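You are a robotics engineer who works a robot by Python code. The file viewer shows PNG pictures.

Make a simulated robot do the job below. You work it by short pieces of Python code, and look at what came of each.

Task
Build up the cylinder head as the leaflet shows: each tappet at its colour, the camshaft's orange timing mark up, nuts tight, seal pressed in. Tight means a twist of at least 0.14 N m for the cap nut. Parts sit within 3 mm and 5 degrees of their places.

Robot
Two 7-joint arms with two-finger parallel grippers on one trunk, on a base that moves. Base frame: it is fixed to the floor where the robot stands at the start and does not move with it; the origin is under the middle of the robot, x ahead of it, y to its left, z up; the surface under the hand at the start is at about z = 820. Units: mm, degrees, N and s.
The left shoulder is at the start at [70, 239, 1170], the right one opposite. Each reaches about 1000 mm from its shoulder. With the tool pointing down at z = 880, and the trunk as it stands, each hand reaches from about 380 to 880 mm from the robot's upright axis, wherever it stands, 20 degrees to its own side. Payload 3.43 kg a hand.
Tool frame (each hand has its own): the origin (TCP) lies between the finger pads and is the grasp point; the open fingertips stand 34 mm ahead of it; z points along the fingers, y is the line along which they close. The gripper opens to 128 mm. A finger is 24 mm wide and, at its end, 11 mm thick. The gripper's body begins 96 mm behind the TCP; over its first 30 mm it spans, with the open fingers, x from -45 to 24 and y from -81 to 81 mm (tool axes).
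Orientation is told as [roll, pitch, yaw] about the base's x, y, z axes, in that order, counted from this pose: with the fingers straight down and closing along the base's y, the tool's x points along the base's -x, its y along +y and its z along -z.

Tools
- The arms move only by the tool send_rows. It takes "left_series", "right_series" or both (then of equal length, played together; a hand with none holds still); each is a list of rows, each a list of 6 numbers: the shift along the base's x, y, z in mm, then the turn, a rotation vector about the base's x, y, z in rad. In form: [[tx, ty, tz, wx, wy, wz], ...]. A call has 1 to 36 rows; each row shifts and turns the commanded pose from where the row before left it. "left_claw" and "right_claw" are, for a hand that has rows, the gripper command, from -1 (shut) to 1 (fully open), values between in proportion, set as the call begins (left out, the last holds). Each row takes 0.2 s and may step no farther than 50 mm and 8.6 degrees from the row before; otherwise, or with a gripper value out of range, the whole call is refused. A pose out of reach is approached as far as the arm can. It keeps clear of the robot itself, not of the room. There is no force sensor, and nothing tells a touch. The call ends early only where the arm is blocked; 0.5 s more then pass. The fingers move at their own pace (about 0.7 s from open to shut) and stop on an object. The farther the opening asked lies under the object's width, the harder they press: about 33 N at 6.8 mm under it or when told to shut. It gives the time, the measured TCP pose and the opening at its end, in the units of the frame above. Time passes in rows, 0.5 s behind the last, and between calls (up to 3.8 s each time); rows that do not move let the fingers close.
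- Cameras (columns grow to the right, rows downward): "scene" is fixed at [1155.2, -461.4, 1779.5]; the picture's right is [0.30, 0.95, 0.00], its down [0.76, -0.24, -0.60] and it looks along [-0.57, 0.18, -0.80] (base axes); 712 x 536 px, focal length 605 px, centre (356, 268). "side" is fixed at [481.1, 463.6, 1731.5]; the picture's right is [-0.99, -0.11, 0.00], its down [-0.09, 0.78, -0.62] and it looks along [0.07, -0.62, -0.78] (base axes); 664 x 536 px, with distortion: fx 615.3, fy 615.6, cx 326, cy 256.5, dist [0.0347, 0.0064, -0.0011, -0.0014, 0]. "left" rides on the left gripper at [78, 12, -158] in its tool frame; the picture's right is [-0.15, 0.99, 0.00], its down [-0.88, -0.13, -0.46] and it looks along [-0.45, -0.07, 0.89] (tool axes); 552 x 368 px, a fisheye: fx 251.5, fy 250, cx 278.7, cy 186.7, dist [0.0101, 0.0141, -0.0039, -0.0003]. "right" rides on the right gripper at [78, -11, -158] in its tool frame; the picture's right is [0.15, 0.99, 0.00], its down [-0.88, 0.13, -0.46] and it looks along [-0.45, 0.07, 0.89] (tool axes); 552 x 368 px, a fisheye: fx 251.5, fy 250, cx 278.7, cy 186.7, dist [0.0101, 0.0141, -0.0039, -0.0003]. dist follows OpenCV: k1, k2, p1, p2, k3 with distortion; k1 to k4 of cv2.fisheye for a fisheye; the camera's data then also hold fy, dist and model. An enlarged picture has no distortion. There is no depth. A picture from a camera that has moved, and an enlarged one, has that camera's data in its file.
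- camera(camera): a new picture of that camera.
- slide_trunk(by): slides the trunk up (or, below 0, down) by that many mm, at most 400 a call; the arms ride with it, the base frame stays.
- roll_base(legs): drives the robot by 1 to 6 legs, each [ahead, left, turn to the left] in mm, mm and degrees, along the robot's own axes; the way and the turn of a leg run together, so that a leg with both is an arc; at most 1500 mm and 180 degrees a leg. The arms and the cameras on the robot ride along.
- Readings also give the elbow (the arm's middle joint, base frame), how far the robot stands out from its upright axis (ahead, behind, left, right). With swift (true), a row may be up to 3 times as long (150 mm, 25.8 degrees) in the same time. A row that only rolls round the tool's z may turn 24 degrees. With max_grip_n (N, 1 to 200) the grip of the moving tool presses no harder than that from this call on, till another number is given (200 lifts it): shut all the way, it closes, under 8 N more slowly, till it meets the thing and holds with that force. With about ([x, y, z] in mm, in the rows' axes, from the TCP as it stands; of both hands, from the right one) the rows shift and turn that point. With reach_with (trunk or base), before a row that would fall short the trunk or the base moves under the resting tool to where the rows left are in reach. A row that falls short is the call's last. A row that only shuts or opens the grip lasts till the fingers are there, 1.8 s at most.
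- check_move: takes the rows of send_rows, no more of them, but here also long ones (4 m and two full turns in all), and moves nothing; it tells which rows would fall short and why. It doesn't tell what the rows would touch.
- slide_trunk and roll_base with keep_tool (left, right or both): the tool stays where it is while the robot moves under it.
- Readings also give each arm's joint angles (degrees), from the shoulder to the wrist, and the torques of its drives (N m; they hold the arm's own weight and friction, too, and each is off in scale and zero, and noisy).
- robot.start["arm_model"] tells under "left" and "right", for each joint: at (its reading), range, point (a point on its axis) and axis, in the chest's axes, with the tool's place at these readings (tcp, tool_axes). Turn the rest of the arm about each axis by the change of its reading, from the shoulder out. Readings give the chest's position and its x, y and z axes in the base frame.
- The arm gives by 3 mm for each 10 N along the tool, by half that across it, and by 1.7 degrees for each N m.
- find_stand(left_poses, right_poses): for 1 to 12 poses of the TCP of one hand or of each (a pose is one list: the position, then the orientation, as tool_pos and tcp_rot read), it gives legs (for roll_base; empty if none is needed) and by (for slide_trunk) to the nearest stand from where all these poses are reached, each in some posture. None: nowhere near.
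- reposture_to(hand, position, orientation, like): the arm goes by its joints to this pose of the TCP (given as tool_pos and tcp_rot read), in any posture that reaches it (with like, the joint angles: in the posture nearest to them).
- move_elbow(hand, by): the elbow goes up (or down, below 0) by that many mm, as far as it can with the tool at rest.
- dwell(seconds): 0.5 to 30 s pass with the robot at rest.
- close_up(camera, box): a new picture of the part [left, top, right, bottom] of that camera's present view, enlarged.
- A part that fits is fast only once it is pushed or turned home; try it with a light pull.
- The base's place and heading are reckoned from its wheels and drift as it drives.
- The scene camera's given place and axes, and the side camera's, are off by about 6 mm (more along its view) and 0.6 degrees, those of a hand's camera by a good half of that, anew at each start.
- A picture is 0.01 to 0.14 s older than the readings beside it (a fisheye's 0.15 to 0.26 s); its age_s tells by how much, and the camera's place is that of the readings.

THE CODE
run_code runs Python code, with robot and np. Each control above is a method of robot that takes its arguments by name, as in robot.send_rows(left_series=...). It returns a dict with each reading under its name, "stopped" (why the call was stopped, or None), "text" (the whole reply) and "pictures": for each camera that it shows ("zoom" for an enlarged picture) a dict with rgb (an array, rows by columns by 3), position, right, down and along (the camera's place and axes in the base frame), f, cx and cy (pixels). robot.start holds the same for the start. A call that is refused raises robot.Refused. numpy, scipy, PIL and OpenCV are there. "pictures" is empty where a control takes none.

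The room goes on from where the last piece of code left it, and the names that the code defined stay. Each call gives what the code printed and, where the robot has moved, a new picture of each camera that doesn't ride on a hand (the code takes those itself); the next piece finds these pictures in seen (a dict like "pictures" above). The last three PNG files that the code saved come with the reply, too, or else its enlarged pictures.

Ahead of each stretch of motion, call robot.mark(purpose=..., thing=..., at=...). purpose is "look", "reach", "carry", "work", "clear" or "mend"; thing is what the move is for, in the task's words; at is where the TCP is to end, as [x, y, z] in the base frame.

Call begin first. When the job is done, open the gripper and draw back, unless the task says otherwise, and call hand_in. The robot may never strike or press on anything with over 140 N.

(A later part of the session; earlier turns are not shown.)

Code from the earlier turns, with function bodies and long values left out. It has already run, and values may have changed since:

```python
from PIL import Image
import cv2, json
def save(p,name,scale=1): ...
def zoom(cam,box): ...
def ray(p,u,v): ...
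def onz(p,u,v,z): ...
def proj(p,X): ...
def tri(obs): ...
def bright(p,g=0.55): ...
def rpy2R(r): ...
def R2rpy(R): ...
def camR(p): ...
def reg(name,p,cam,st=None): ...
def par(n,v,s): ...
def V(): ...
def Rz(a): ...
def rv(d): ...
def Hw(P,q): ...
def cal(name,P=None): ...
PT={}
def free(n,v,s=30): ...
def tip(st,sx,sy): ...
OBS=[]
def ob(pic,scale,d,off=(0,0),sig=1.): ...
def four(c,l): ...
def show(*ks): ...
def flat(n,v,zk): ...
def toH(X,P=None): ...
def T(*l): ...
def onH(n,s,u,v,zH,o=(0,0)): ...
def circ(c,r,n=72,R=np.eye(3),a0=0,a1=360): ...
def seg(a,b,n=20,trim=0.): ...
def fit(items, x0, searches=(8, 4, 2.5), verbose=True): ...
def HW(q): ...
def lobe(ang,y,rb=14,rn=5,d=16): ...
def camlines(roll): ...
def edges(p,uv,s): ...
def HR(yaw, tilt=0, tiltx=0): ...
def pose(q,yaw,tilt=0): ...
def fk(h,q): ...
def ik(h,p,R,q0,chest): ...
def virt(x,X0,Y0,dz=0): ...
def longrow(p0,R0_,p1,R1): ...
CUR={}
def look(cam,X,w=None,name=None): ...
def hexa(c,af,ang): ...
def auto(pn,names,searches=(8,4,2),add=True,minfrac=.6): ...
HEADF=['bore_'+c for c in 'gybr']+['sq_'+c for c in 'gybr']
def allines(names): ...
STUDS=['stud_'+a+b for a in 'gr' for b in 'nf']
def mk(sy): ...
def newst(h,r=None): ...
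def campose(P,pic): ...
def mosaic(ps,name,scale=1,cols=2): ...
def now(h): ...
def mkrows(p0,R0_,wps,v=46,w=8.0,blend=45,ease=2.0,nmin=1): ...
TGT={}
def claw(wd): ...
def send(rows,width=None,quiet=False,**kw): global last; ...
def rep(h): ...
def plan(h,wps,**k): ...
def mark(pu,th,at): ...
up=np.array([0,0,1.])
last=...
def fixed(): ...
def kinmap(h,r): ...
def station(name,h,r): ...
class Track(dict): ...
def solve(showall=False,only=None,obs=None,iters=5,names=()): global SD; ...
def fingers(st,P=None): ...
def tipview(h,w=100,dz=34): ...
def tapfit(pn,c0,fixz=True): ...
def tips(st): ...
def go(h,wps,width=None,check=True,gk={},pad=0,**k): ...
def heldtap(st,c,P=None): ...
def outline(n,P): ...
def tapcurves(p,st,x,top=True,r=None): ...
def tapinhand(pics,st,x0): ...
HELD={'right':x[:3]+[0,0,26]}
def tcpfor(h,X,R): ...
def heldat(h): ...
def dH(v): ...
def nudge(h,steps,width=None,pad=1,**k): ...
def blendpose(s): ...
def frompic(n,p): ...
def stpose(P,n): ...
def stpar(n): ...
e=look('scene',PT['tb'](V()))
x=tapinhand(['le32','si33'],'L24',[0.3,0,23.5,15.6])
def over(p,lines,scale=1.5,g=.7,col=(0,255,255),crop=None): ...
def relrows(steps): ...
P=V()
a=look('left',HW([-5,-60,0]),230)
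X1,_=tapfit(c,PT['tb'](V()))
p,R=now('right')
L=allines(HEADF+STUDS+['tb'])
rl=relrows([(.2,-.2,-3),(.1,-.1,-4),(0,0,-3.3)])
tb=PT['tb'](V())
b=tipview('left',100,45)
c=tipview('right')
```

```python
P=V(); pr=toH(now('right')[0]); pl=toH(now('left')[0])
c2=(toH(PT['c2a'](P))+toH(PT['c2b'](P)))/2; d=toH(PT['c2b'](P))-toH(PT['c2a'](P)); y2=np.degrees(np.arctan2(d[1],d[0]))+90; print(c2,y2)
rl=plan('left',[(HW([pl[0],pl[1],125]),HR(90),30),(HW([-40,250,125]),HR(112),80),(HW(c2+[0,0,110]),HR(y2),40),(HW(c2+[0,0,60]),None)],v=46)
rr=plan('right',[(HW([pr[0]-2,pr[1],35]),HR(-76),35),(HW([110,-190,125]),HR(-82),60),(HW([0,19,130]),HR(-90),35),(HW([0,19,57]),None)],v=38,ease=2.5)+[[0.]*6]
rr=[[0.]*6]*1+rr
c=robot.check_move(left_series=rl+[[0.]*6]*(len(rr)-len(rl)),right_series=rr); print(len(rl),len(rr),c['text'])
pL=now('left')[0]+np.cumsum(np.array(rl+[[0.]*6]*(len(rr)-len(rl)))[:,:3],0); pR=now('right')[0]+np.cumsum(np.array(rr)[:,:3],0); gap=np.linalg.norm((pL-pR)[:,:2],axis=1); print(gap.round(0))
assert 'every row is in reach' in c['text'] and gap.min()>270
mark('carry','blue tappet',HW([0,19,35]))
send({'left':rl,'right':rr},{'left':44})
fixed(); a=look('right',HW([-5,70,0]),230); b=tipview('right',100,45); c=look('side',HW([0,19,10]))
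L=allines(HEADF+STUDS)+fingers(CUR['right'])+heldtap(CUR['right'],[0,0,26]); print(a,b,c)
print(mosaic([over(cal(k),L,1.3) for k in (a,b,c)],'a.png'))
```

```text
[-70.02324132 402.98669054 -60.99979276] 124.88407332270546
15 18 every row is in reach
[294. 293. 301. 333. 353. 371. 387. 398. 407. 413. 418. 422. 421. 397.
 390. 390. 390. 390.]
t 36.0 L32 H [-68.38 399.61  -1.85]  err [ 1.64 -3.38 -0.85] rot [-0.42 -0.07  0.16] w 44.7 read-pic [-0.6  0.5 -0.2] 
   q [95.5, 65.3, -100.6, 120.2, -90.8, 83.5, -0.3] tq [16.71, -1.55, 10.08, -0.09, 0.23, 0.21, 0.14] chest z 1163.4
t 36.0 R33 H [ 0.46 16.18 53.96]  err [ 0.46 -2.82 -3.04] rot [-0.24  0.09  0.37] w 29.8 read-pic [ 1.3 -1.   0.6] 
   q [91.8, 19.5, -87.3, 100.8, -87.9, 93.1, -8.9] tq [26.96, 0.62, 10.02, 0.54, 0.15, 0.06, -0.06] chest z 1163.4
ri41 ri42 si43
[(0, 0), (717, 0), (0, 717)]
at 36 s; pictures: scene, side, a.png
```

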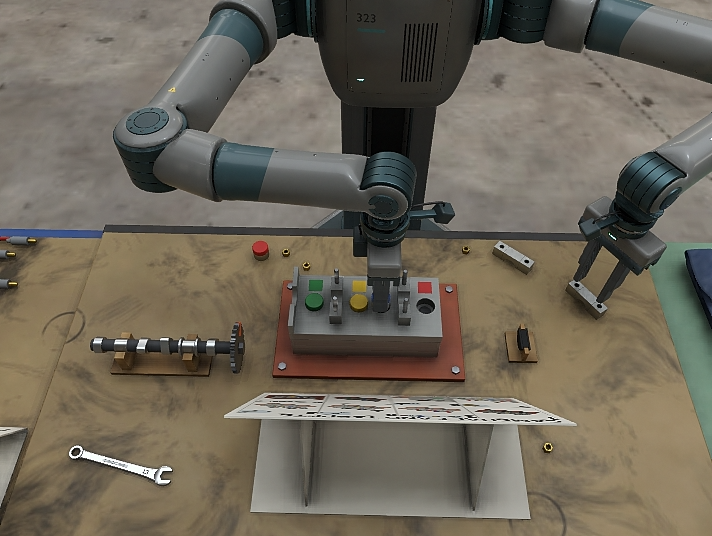

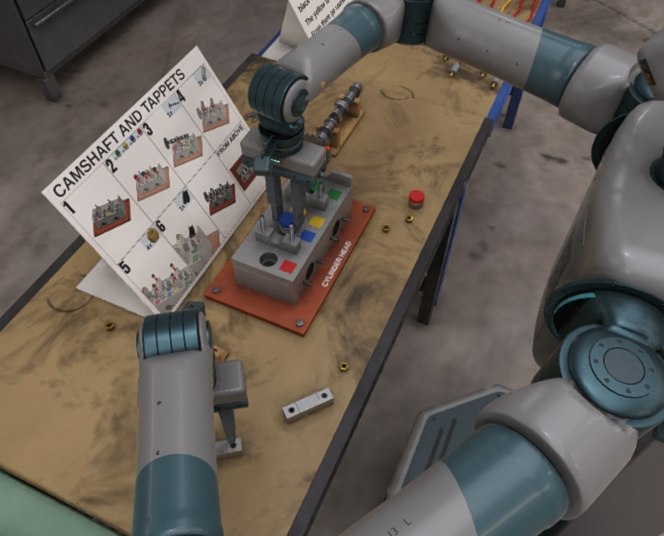

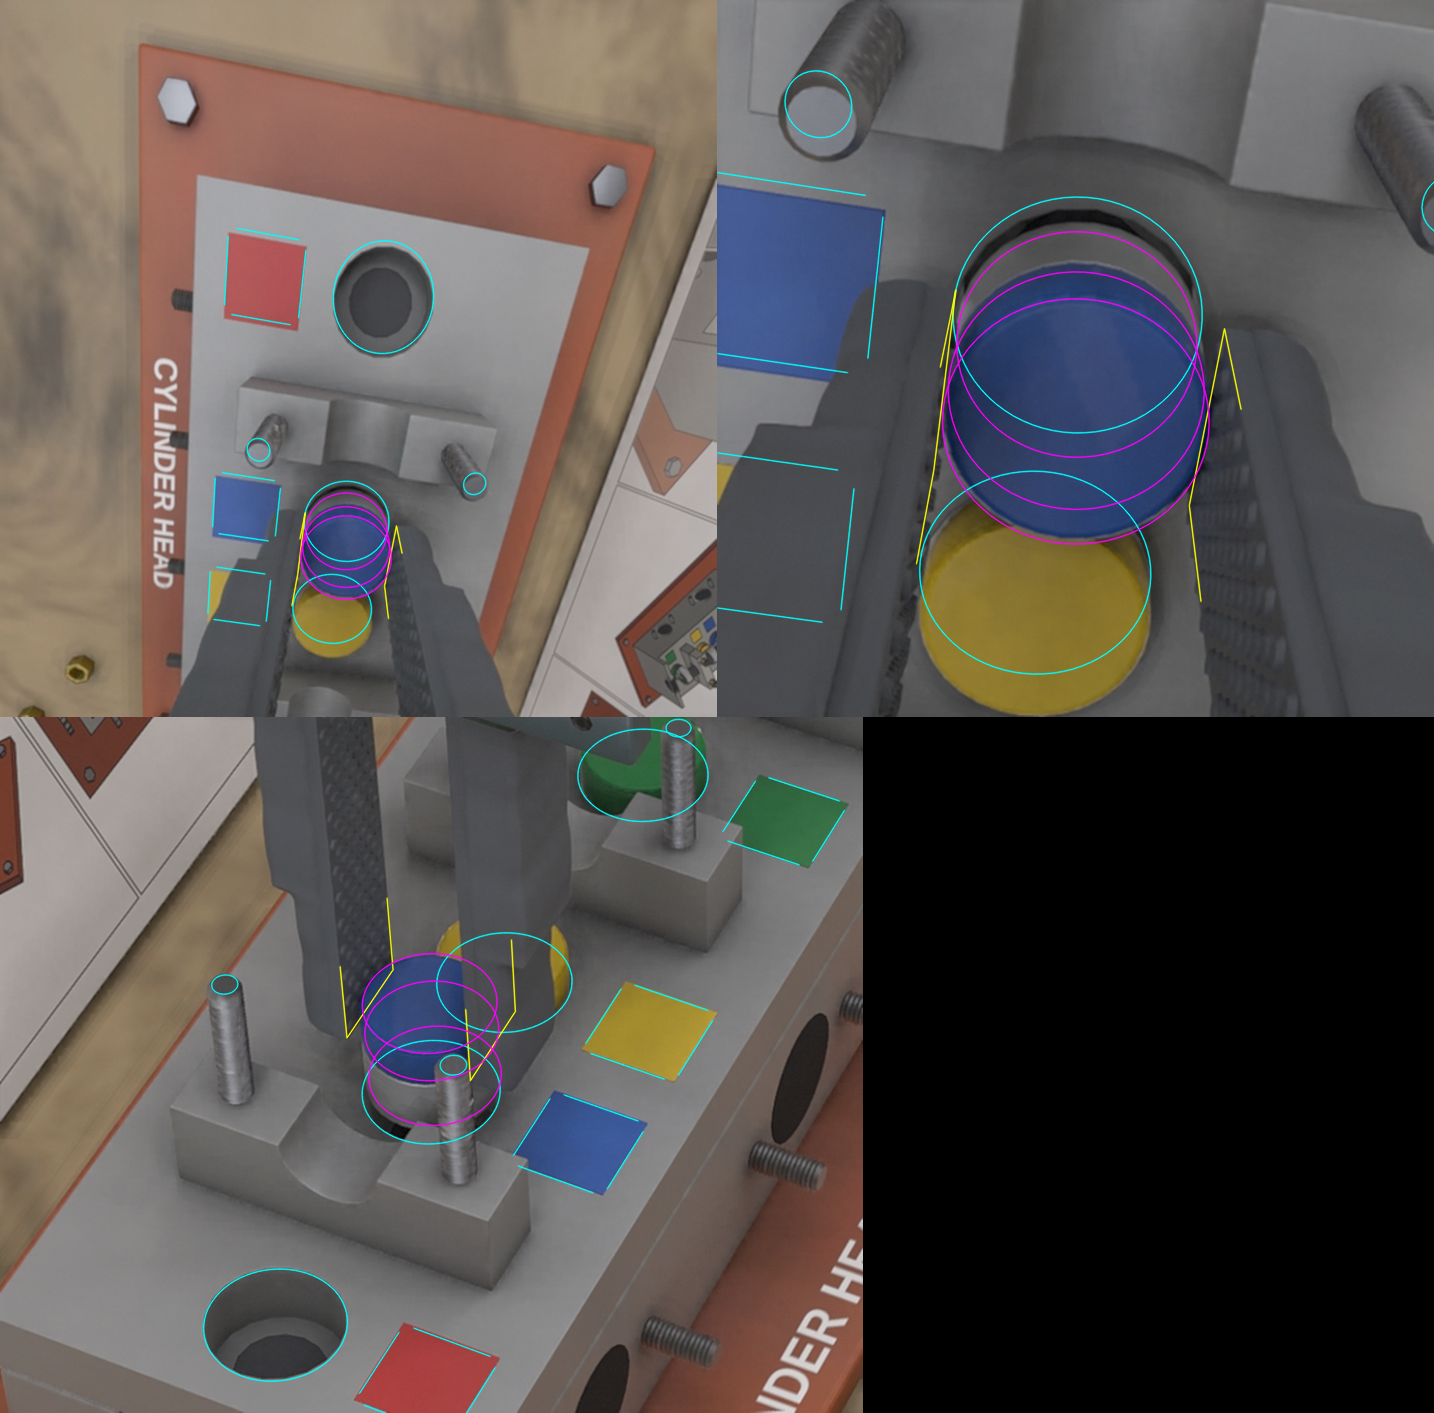

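```python
auto('ri41',['sq_r','bore_r','sq_b'],(8,4,2)); ob('ri41',1.3,{'bolt_rn':(177,99),'bolt_rf':(612,184),'deck_n':(198,175),'deck_f':(590,247),'n2':(77,671)},sig=1.2)
ob('ri42',1.3,{'stud_rn':(821,121)},off=(717,0)); auto('si43',['bore_r','sq_y','sq_b','sq_g','stud_rn','stud_rf'],(3,2))
solve(names=('ri41','ri42','si43')); rep('right')
x=tapinhand(['ri42','si43'],'R33',[.5,0,26,15.6]); HELD['right']=x[:3]+[0,0,26]; print('bottom',heldat('right').round(2),toH(PT['bore_b'](V())).round(2))
```

```text
ri41 sq_r(0.1,4.3|1.00) bore_r(0.1,3.7|0.92) sq_b(0.2,3.3|0.81)
si43 bore_r(-0.2,-0.6|1.00) sq_y(0.2,-0.3|1.00) sq_b(0.1,-0.3|0.98) sq_g(0.2,0.2|0.92) stud_rn(-0.2,-0.9|0.61) stud_rf(-0.8,-0.3|0.72)
rms 0.43 of 307 outliers [('L_cam', 'tb', [-0.9, 2.3])]
   ri41 8 rms 0.55
   ri42 1 rms 0.24
   si43 6 rms 0.53
t 36.0 R33 H [ 0.1  17.45 53.71]  err [ 0.35 -1.48 -3.01] rot [-0.25  0.07  0.32] w 29.8 read-pic [ 1.3 -1.   0.6] 
   q [91.8, 19.5, -87.3, 100.8, -87.9, 93.1, -8.9] tq [26.96, 0.62, 10.02, 0.54, 0.15, 0.06, -0.06] chest z 1163.4
  fit [ 1.92 -0.46 23.36 15.34] n 285 med 0.69
bottom [-0.43 19.15  4.34] [ 0.   18.96  0.  ]
at 36 s; pictures: b.png
```

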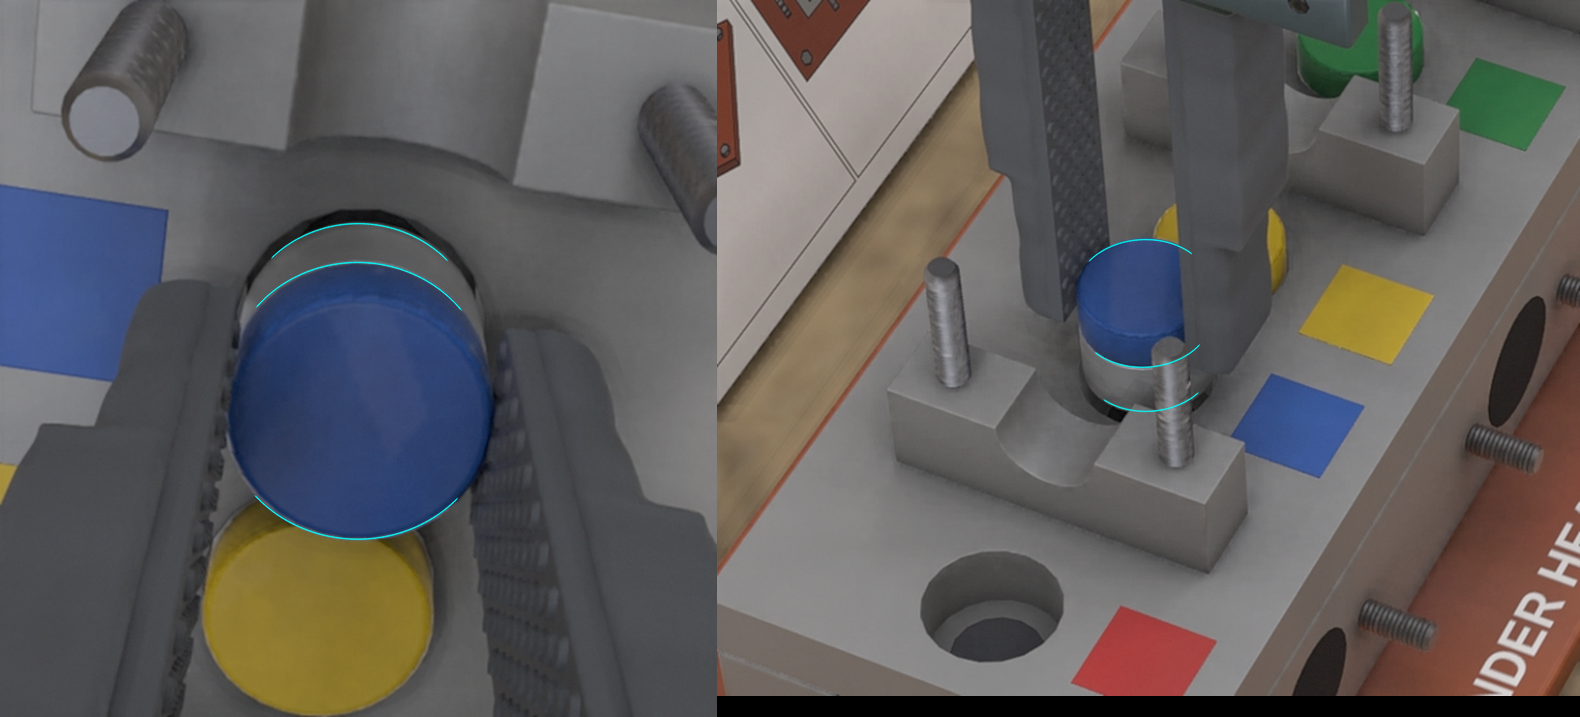

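```python
nudge('right',[(.3,-.1,-1.5),(0,0,-2.3),(0,0,-2.3),(0,0,-2.3)],pad=1)
a=look('right',HW([-5,70,0]),230); b=tipview('right',100,45)
auto(a,['sq_r','bore_r','sq_b'],(9,4,2)); solve(); auto(b,['stud_rn'],(6,3,2),minfrac=.4); solve(names=(a,b))
q=heldat('right'); print('seen',q.round(2))
mosaic([over(cal(k),allines(HEADF+STUDS),1.) for k in (a,b)],'a.png')
if q[2]<-2.8:
    dz=35.4-toH(now('right')[0])[2]
    nudge('right',[(-q[0]/4,(19-q[1])/4,dz*.3),(-q[0]/4,(19-q[1])/4,dz*.4),(0,0,dz*.3)],pad=0)
    mark('clear','blue tappet',HW([0,19,125]))
    send({'right':[[0.]*6]},{'right':44})
    c=tipview('right',100,45); mosaic([over(cal(k),allines(HEADF+STUDS),1.) for k in (a,b,c)],'a.png',cols=3)
```

```text
t 37.2 R35 H [ 0.56 19.24 46.71]  err [0.16 1.89 1.4 ] rot [ 0.05 -0.01  0.02] w 29.8 read-pic [ 0.8 -2.4  0.1] 
   q [91.2, 19.4, -87.6, 100.7, -88.5, 92.7, -9.0] tq [27.14, 0.29, 9.19, 0.41, -0.15, -0.06, 0.0] chest z 1163.4
ri44 sq_r(1.2,-4.7|1.00) bore_r(1.0,-4.6|1.00) sq_b(1.0,-4.3|0.80)
rms 0.43 of 310 outliers [('L_cam', 'tb', [-0.9, 2.3])]
ri45 stud_rn(2.0,-3.6|0.50)
rms 0.43 of 311 outliers [('L_cam', 'tb', [-0.9, 2.3])]
   ri44 3 rms 0.26
   ri45 1 rms 0.31
seen [-0.18 19.26 -1.58]
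at 37 s; pictures: scene, side, a.png
```

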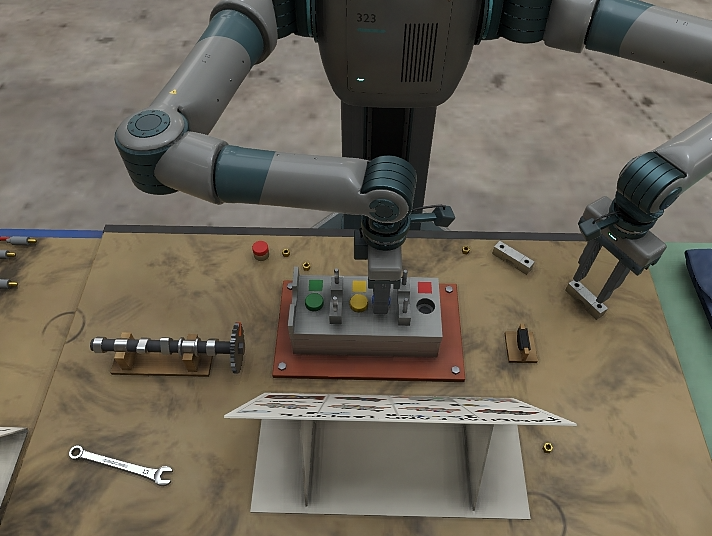

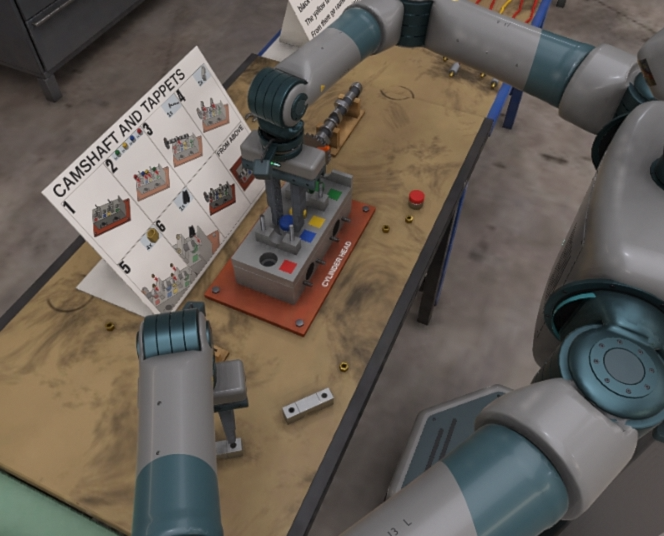

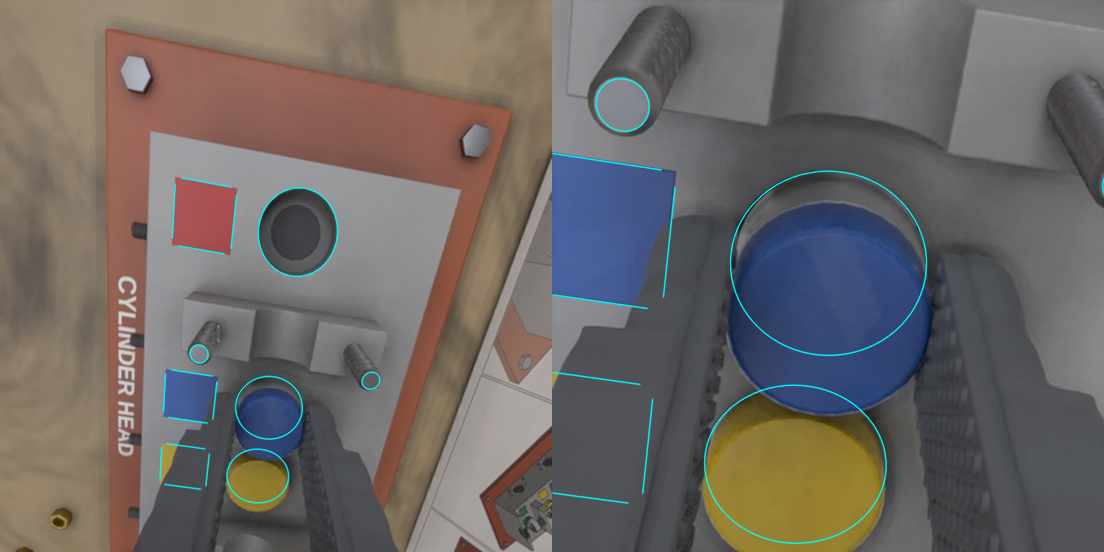

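```python
fixed(); newst('right'); c=look('side',HW([0,19,10])); d=look('scene',HW([0,19,10])); b=tipview('right',92,40)
def crop(p,X,w,h=None,scale=3,g=.7,lines=()):
    im=over(p,lines,scale,g); u,v=proj(p,X)[0]*scale; h=h or w
    x0=int(np.clip(u-w*scale/2,0,im.shape[1]-w*scale)); y0=int(np.clip(v-h*scale/2,0,im.shape[0]-h*scale)); return im[y0:y0+int(h*scale),x0:x0+int(w*scale)]
mosaic([crop(cal(c),HW([0,19,10]),200,scale=3),crop(cal(d),HW([0,19,10]),200,scale=3),crop(cal(b),HW([0,19,10]),300,scale=2)],'a.png',cols=3)
```

```text
at 37 s; pictures: a.png
```

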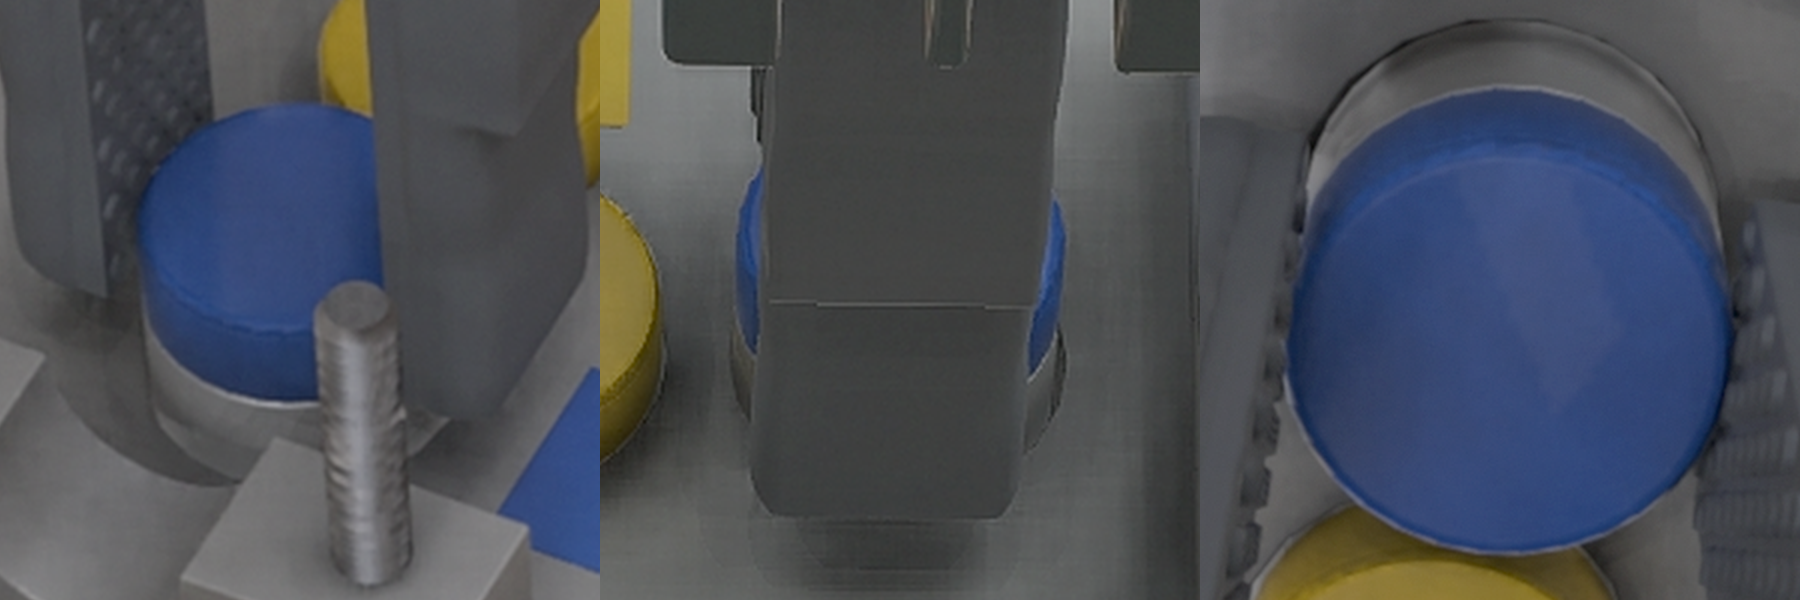

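```python
nudge('right',[(.1,-.1,-3),(0,-.1,-4.2),(0,0,-4)],pad=0)
a=look('right',HW([-5,70,0]),230); auto(a,['sq_r','bore_r','sq_b'],(9,4,2)); solve(names=(a,)); q=heldat('right'); print('seen',q.round(2),toH(now('right')[0]).round(2))
b=tipview('right',100,45); ims=[over(cal(b),[],1.)]
if q[2]<-10:
    mark('clear','blue tappet',HW([0,19,125]))
    send({'right':[[0.]*6]},{'right':46})
    c=tipview('right',100,45); ims.append(over(cal(c),[],1.))
mosaic(ims,'a.png')
```

```text
t 38.2 R38 H [ 0.37 18.53 35.87]  err [-0.23 -0.13  0.09] rot [-0.03 -0.02  0.06] w 29.8 read-pic [-0.7 -0.5 -0.5] 
   q [90.3, 19.3, -88.2, 100.7, -89.5, 92.0, -8.9] tq [26.66, 0.92, 10.26, -0.18, -0.01, -0.12, -0.08] chest z 1163.4
ri49 sq_r(-0.2,-0.7|1.00) bore_r(-0.7,-1.1|0.97) sq_b(0.1,-1.4|0.69)
rms 0.43 of 314 outliers [('L_cam', 'tb', [-1.0, 2.3])]
   ri49 3 rms 0.36
seen [  0.06  19.96 -12.94] [ 0.54 18.23 36.43]
t 38.7 R40 H [ 0.72 18.43 36.2 ]  err [ 0.1  -0.28  0.39] rot [-0.13  0.03 -0.04] w 45.7 read-pic [ 1.8 -1.  -0.5] 
   q [90.3, 19.2, -88.2, 100.6, -89.5, 92.0, -8.9] tq [26.86, -0.06, 10.04, -0.1, 0.11, 0.07, -0.11] chest z 1163.4
at 39 s; pictures: scene, side, a.png
```

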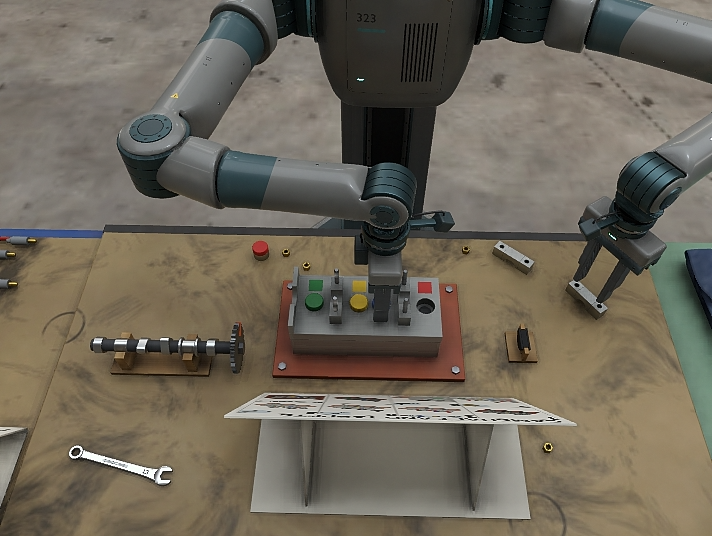

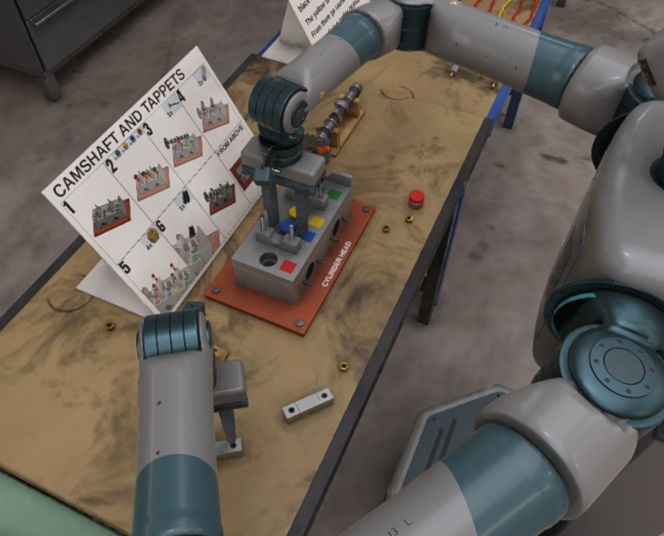

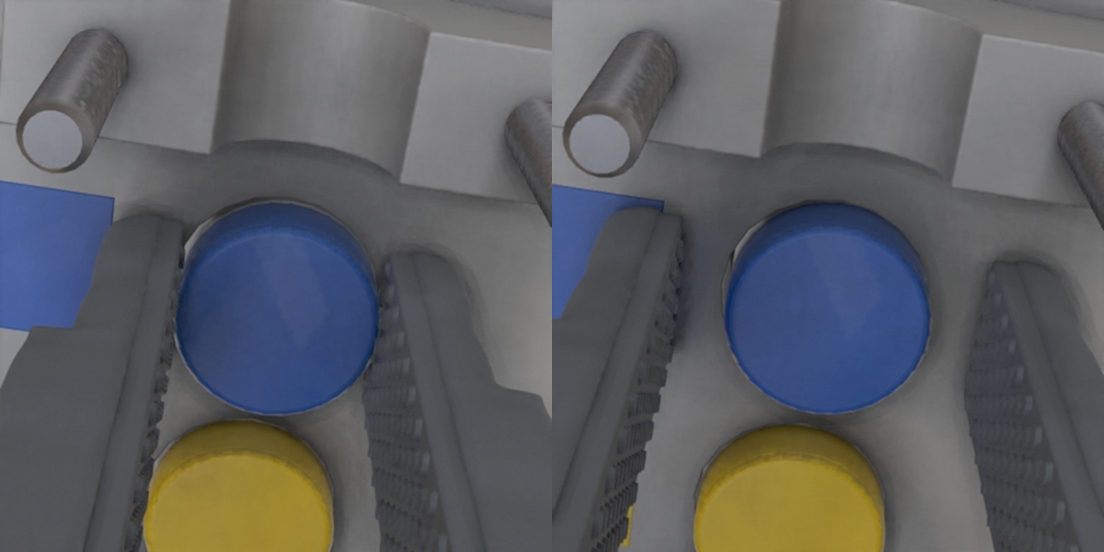

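```python
P=V(); pr=toH(now('right')[0]); tr=toH(PT['tr'](P))
mark('reach','red tappet',HW(tr+[0,0,25]))
go('right',[(HW([pr[0],pr[1],125]),HR(-90),28),(HW([-90,-95,115]),None,60),(HW(tr+[5,5,105]),None,40),(HW(tr+[0,0,48]),None)],v=46,pad=0)
fixed(); newst('right')
def tapheight(c,pics):
    b=PT['bore_'+c](V())
    def f(x,p):
        o=p['position']; az=np.degrees(np.arctan2(o[1]-b[1],o[0]-b[0])); return [circ(b+[x[0],x[1],x[2]-.6],15.4,60,a0=az+180-80,a1=az+180+80)]
    its=[(cal(n),lambda x,p=cal(n):f(x,p)) for n in pics]
    best=None
    x=fit([(p,lambda z,g=g:g([0,0,z[0]])) for p,g in its],[9.],(10,5,2),False); return x[0]
a=look('scene',HW([0,-20,10]),150); b=look('side',HW([0,-20,10]),130); c=tipview('right',120,50)
for k in 'gyb': print(k,round(tapheight(k,[a]),2),round(tapheight(k,[b]),2))
X1,_=tapfit(c,PT['tr'](V())); OBS.append((c,'tr',*proj(cal(c),X1)[0],1.)); solve(names=(c,))
p,R=now('right'); print('red in tool',(R.T@(PT['tr'](V())-p)).round(2))
L=[circ(PT['bore_'+k](V())+up*7.4,15.4) for k in 'gyb']+allines(['tr','n1','n2'])
mosaic([over(cal(k),L,1.) for k in (a,b,c)],'a.png',cols=3)
```

```text
t 42.4 R42 H [-168.02 -215.67  -11.03]  err [-0.81 -0.49 -1.12] rot [-0.01 -0.14 -0.07] w 45.7 read-pic [-0.3 -1.2  0.2] 
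   q [82.6, 58.1, -88.3, 140.6, -96.1, 90.0, -7.5] tq [16.31, 1.25, 7.59, 0.71, 0.02, 0.06, 0.02] chest z 1165.1
g 10.24 9.34
y 9.34 9.81
b 8.85 10.0
  fit [ 398.81 -422.48] n 110 med 0.74
rms 0.43 of 315 outliers [('L_cam', 'tb', [-1.0, 2.4])]
   ri54 1 rms 0.44
red in tool [ 1.    2.43 46.88]
at 42 s; pictures: scene, side, a.png
```

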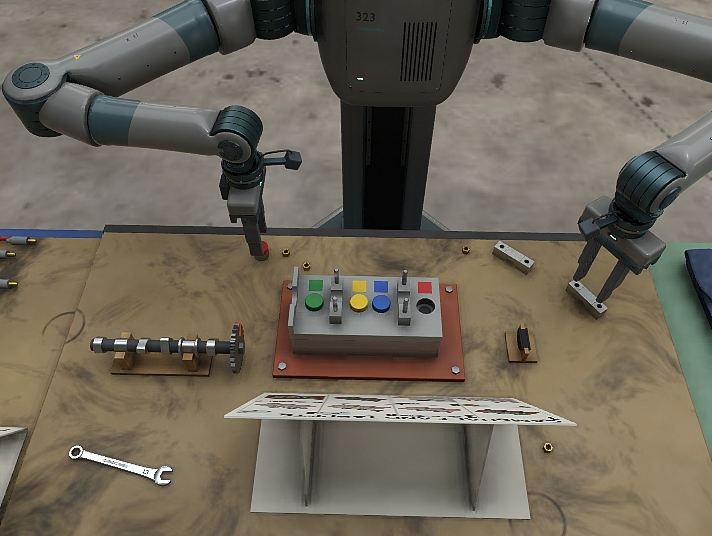

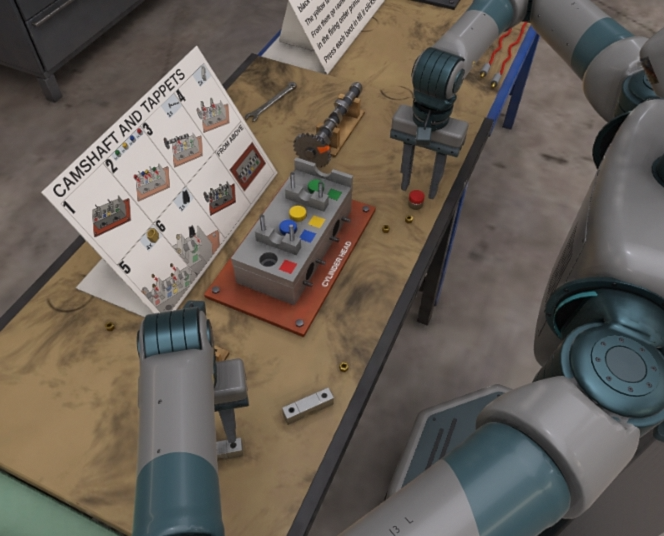

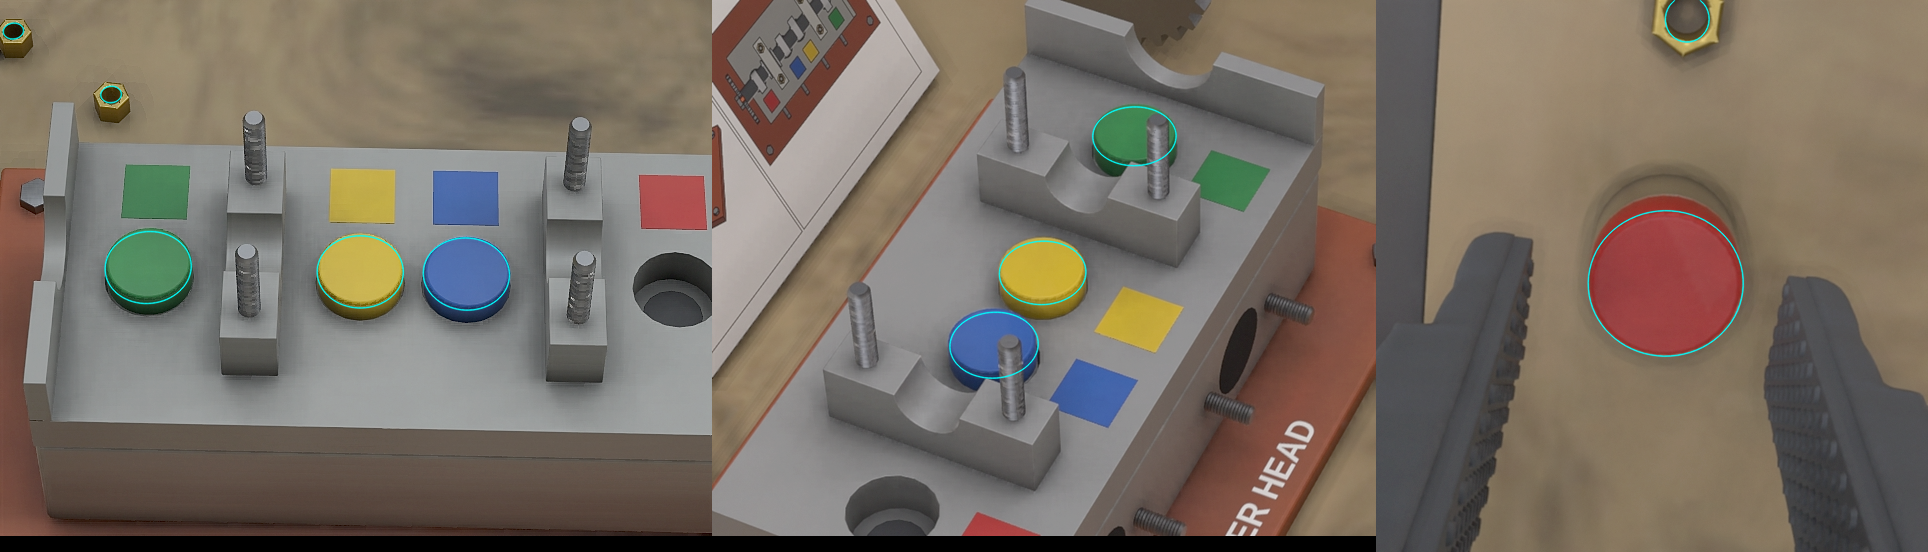

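```python
auto(c,['n1'],(4,2),minfrac=.3); solve(); tr=PT['tr'](V())
go('right',[(tr+up*25.5,HR(-90))],v=9,ease=1.5)
c=tipview('right'); X1,_=tapfit(c,PT['tr'](V())); OBS.append((c,'tr',*proj(cal(c),X1)[0],1.)); solve()
p,R=now('right'); q=R.T@(PT['tr'](V())-p); print('red in tool',q.round(2)); ims=[over(cal(c),allines(['tr']),1.)]
assert abs(q[0])<2.5 and abs(q[1])<2.5 and 22<q[2]<28
send({'right':[[0.]*6]},{'right':0})
assert 28.5<last['right_width']<31
pr=toH(now('right')[0])
mark('carry','red tappet',HW([0,95,35]))
go('right',[(HW([pr[0],pr[1],35]),HR(-90),35),(HW([-100,-60,125]),None,70),(HW([0,95,132]),None,35),(HW([0,95,59]),None)],v=42,ease=2.5,pad=1)
fixed(); a=look('right',HW([-5,110,0]),230); b=tipview('right',100,45); c=look('side',HW([0,95,10]))
L=allines(HEADF+STUDS)+fingers(CUR['right'])+heldtap(CUR['right'],[q[0],0,q[2]]); print(a,b,c)
print(mosaic([over(cal(k),L,1.3) for k in (a,b,c)],'a.png'))
```

```text
ri54 n1(1.4,-0.8|0.33)
rms 0.43 of 316 outliers [('L_cam', 'tb', [-1.0, 2.4])]
t 43.5 R45 H [-165.53 -215.24  -31.65]  err [ 1.48 -0.19  0.7 ] rot [ 0.03 -0.01 -0.09] w 45.7 read-pic [ 1.4 -2.3  0.1] 
   q [80.1, 57.7, -89.4, 139.6, -99.4, 88.9, -8.0] tq [16.59, 2.49, 7.51, 1.77, -0.03, -0.09, -0.02] chest z 1165.1
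  fit [ 397.99 -423.14] n 110 med 1.18
rms 0.43 of 317 outliers [('L_cam', 'tb', [-1.1, 2.5])]
red in tool [-0.24 -0.3  26.  ]
t 44.5 R47 H [-165.81 -214.95  -31.56]  err [1.17 0.13 0.6 ] rot [ 0.02  0.1  -0.09] w 29.7 read-pic [ 1.2 -1.7 -0.5] 
   q [80.1, 57.6, -89.3, 139.5, -99.3, 89.0, -8.0] tq [17.62, 2.13, 7.62, 0.91, 0.2, -0.02, -0.14] chest z 1165.0
t 48.9 R49 H [ 2.72 97.35 58.26]  err [ 2.72  2.35 -0.74] rot [ 0.02 -0.21 -0.04] w 29.7 read-pic [-0.9 -0.8 -1.1] 
   q [92.0, 9.1, -86.8, 92.5, -88.3, 93.3, -6.4] tq [28.8, 0.9, 10.3, -0.02, 0.03, -0.12, -0.02] chest z 1162.0
ri56 ri57 si58
[(0, 0), (717, 0), (0, 717)]
at 49 s; pictures: scene, side, a.png
```

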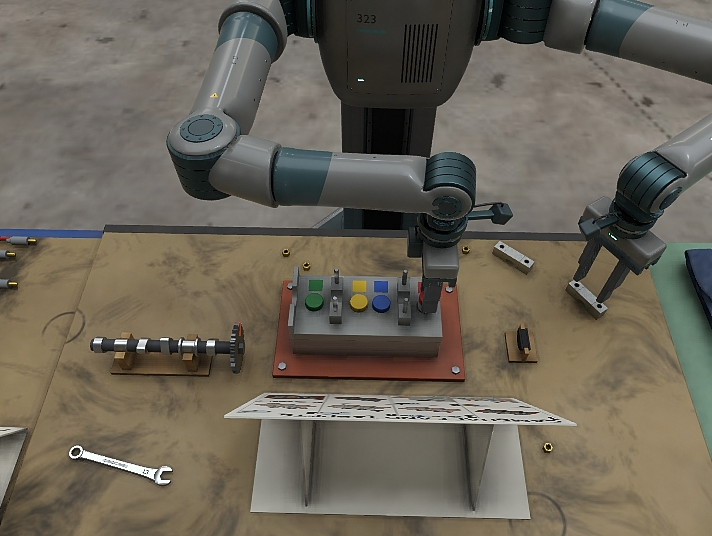

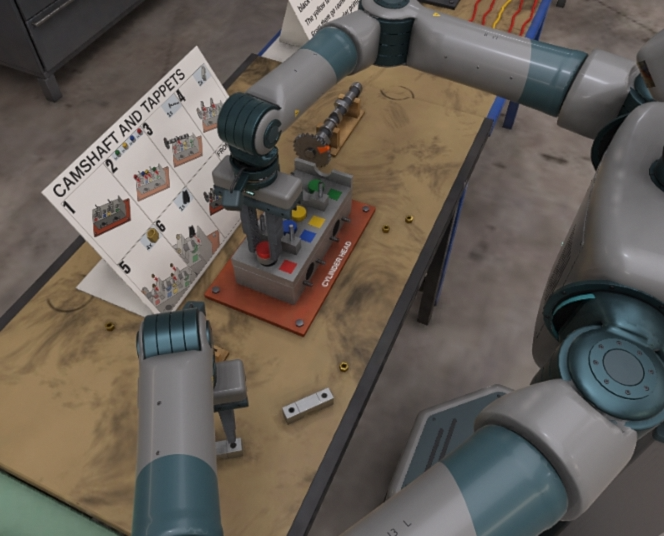

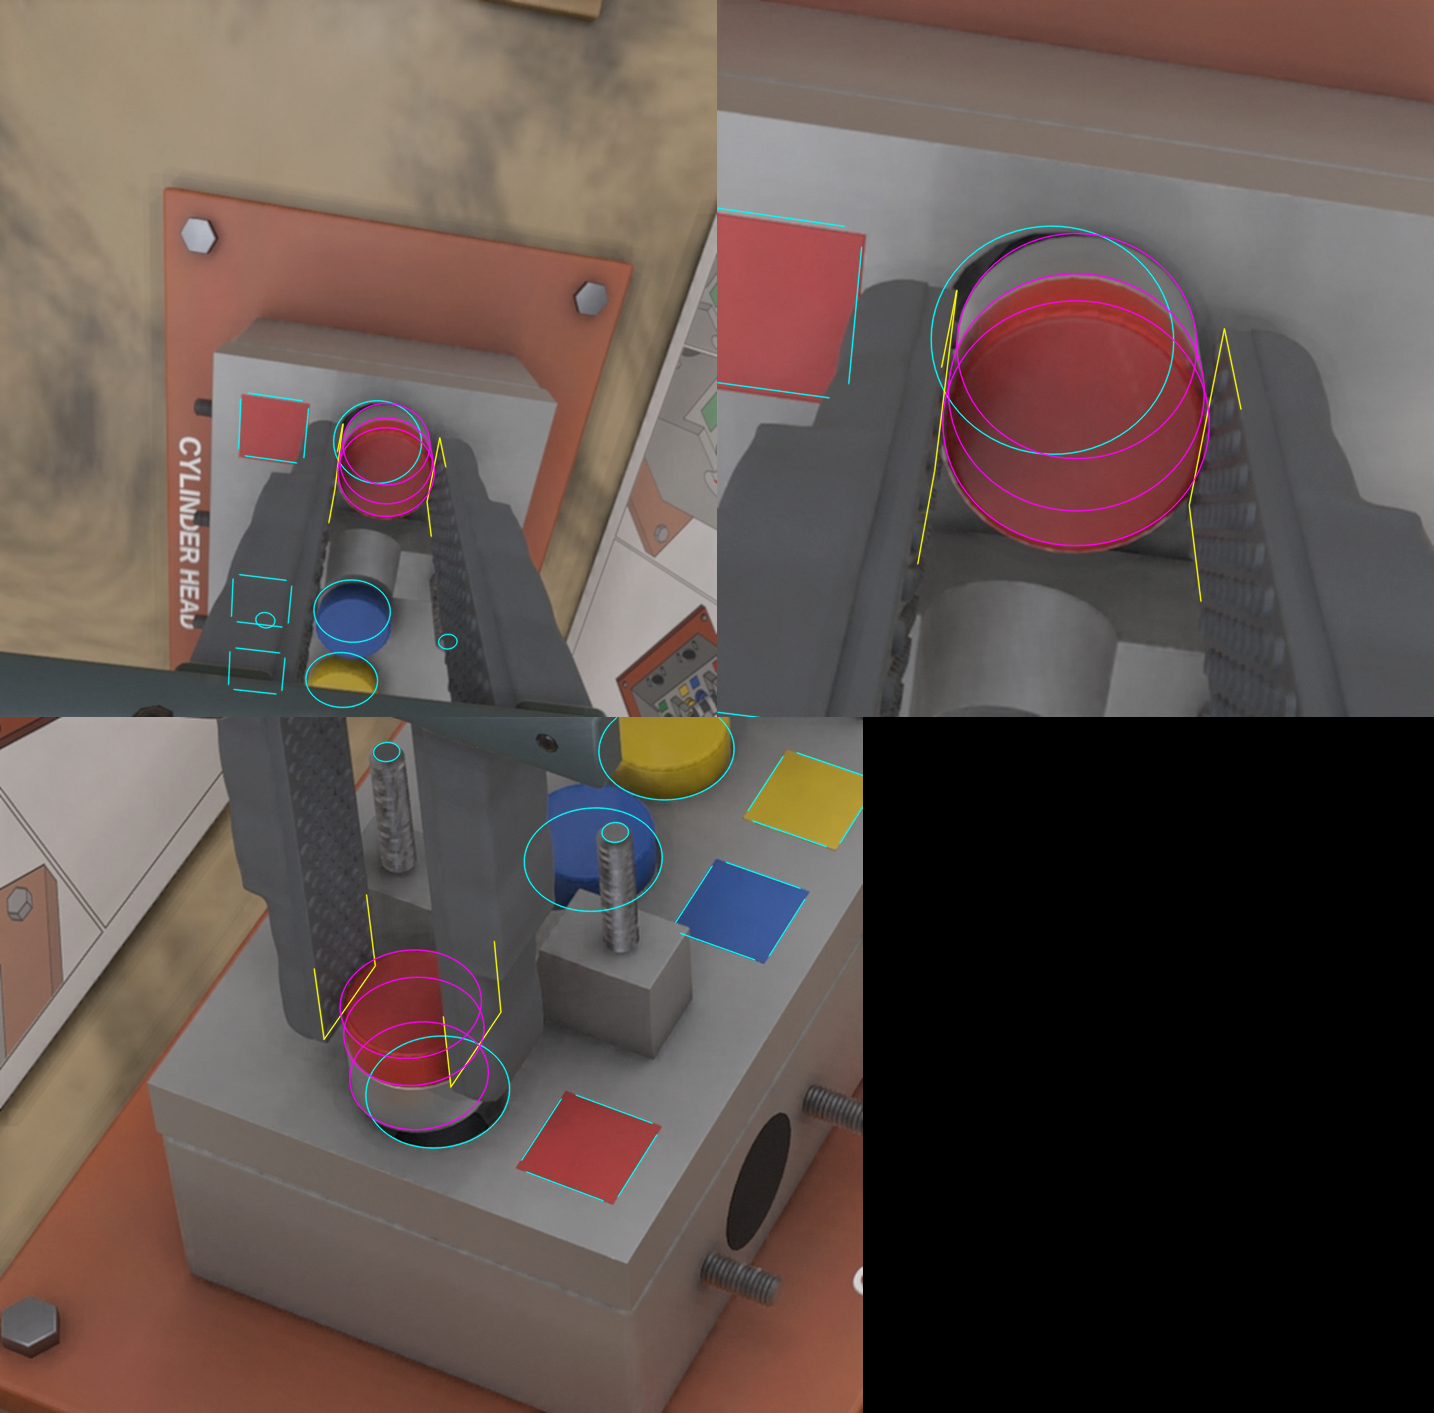

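```python
auto('ri56',['sq_r'],(6,3,2)); ob('ri56',1.3,{'bolt_rn':(197,236),'bolt_rf':(592,298),'deck_n':(214,352),'deck_f':(556,404)},sig=1.)
ob('ri57',1.3,{'patch_r1':(865.5,235)},off=(717,0)) if False else None
P=V(); print([proj(cal('ri57'),PT['patch_r%d'%i](P))[0]*1.3+[717,0] for i in range(4)])
ob('ri57',1.3,{'patch_r2':(865.5,235)},off=(717,0))
auto('si58',['sq_r','sq_b','stud_rn','stud_rf'],(3,2)); ob('si58',1.3,{'deck_f':(148,1081),'deck_n':(627,1262)},off=(0,717))
tips('R49'); ob('si58',1.3,{'tip_R49_1_1':(325,1041)},off=(0,717))
solve(names=('ri56','ri57','si58')); rep('right')
x=tapinhand(['ri57','si58'],'R49',[-.5,0,26,15.6]); HELD['right']=x[:3]+[0,0,26]; print('bottom',heldat('right').round(2),toH(PT['bore_r'](V())).round(2))
```

```text
ri56 sq_r(0.6,1.9|0.83)
[array([667.77101692, 375.83465526]), array([675.21692756, 202.09181891]), array([863.3862979 , 229.14973148]), array([847.20855209, 400.31045015])]
si58 sq_r(-0.2,0.3|1.00) sq_b(-0.1,0.3|0.95) stud_rn(-0.2,-0.1|0.69) stud_rf(-0.5,0.1|0.75)
rms 0.44 of 330 outliers [('L_cam', 'tb', [-1.1, 2.5])]
   ri56 5 rms 0.53
   ri57 1 rms 0.19
   si58 7 rms 0.55
t 48.9 R49 H [ 2.34 97.82 58.05]  err [ 2.43  2.95 -0.83] rot [ 0.06 -0.19 -0.08] w 29.7 read-pic [-0.9 -0.8 -1.1] 
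   q [92.0, 9.1, -86.8, 92.5, -88.3, 93.3, -6.4] tq [28.8, 0.9, 10.3, -0.02, 0.03, -0.12, -0.02] chest z 1162.0
  fit [-1.4   0.05 26.76 15.69] n 276 med 0.47
bottom [ 2.56 96.47  5.29] [ 0.   94.86  0.  ]
at 49 s; pictures: b.png
```

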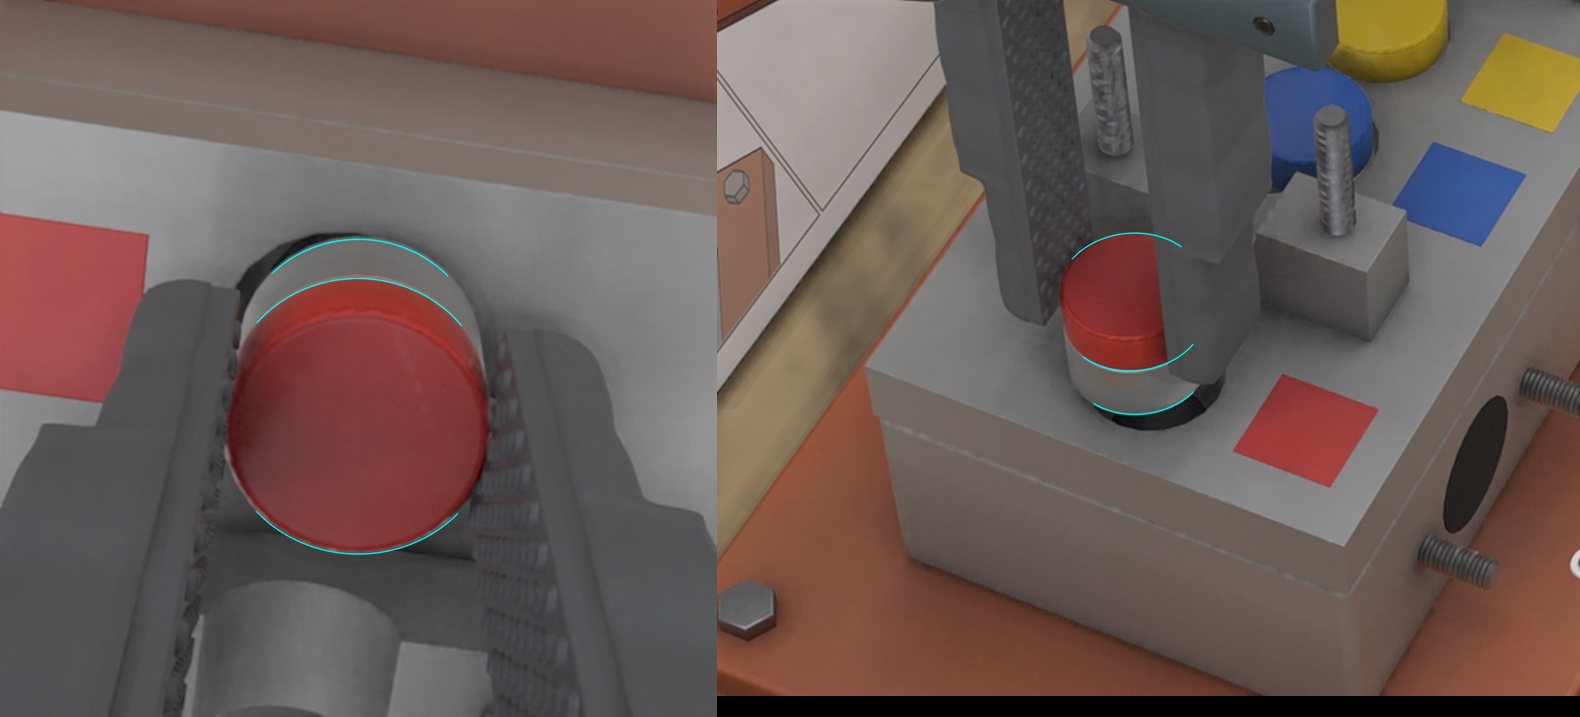

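```python
nudge('right',[(-1.7,-1.1,-1),(-.86,-.5,-1.3),(0,0,-1.5),(0,0,-2.2),(0,0,-2.5)],pad=1)
def corner(pn,n,r=6):
    p=cal(pn); uv=proj(p,PT[n](V()))[0]; return uv
fixed(); a=look('right',HW([-5,110,0]),230); b=tipview('right',100,45); c=look('side',HW([0,95,10]))
_o2=outline
def outline(n,P):
    if n.startswith('bolt'): return hexa(PT[n](P),13,BOLTANG[n]+P['H'][3])
    return _o2(n,P)
BOLTANG={'bolt_'+k:90 for k in('gn','gf','rn','rf')}
auto(a,['sq_r'],(9,4,2)); solve(); auto(a,['bolt_rn','bolt_rf'],(4,2),add=False); auto(b,['sq_r'],(5,2),minfrac=.3); solve(names=(a,b))
print('seen',heldat('right').round(2))
mosaic([over(cal(k),allines(HEADF+STUDS+['bolt_rn','bolt_rf']),1.1) for k in (a,b,c)],'a.png',cols=3)
```

```text
t 50.1 R51 H [-2.7  93.96 54.78]  err [-2.49 -2.26  5.23] rot [-0.05 -0.28 -0.03] w 29.7 read-pic [ 0.4  0.2 -1. ] 
   q [92.1, 9.8, -87.8, 94.1, -88.4, 92.2, -5.6] tq [23.76, 0.84, 7.14, 0.83, 0.4, 0.38, 0.01] chest z 1164.1
ri59 sq_r(-2.1,-0.7|0.80)
rms 0.44 of 331 outliers [('L_cam', 'tb', [-1.1, 2.5])]
ri59 bolt_rn(-0.1,-1.0|0.50)! bolt_rf(1.8,-0.3|0.98)
ri60 sq_r(0.8,-1.1|0.53)
rms 0.44 of 332 outliers [('L_cam', 'tb', [-1.1, 2.5])]
   ri59 1 rms 0.71
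   ri60 1 rms 0.28
seen [-1.43 92.24  2.07]
at 50 s; pictures: scene, side, a.png
```

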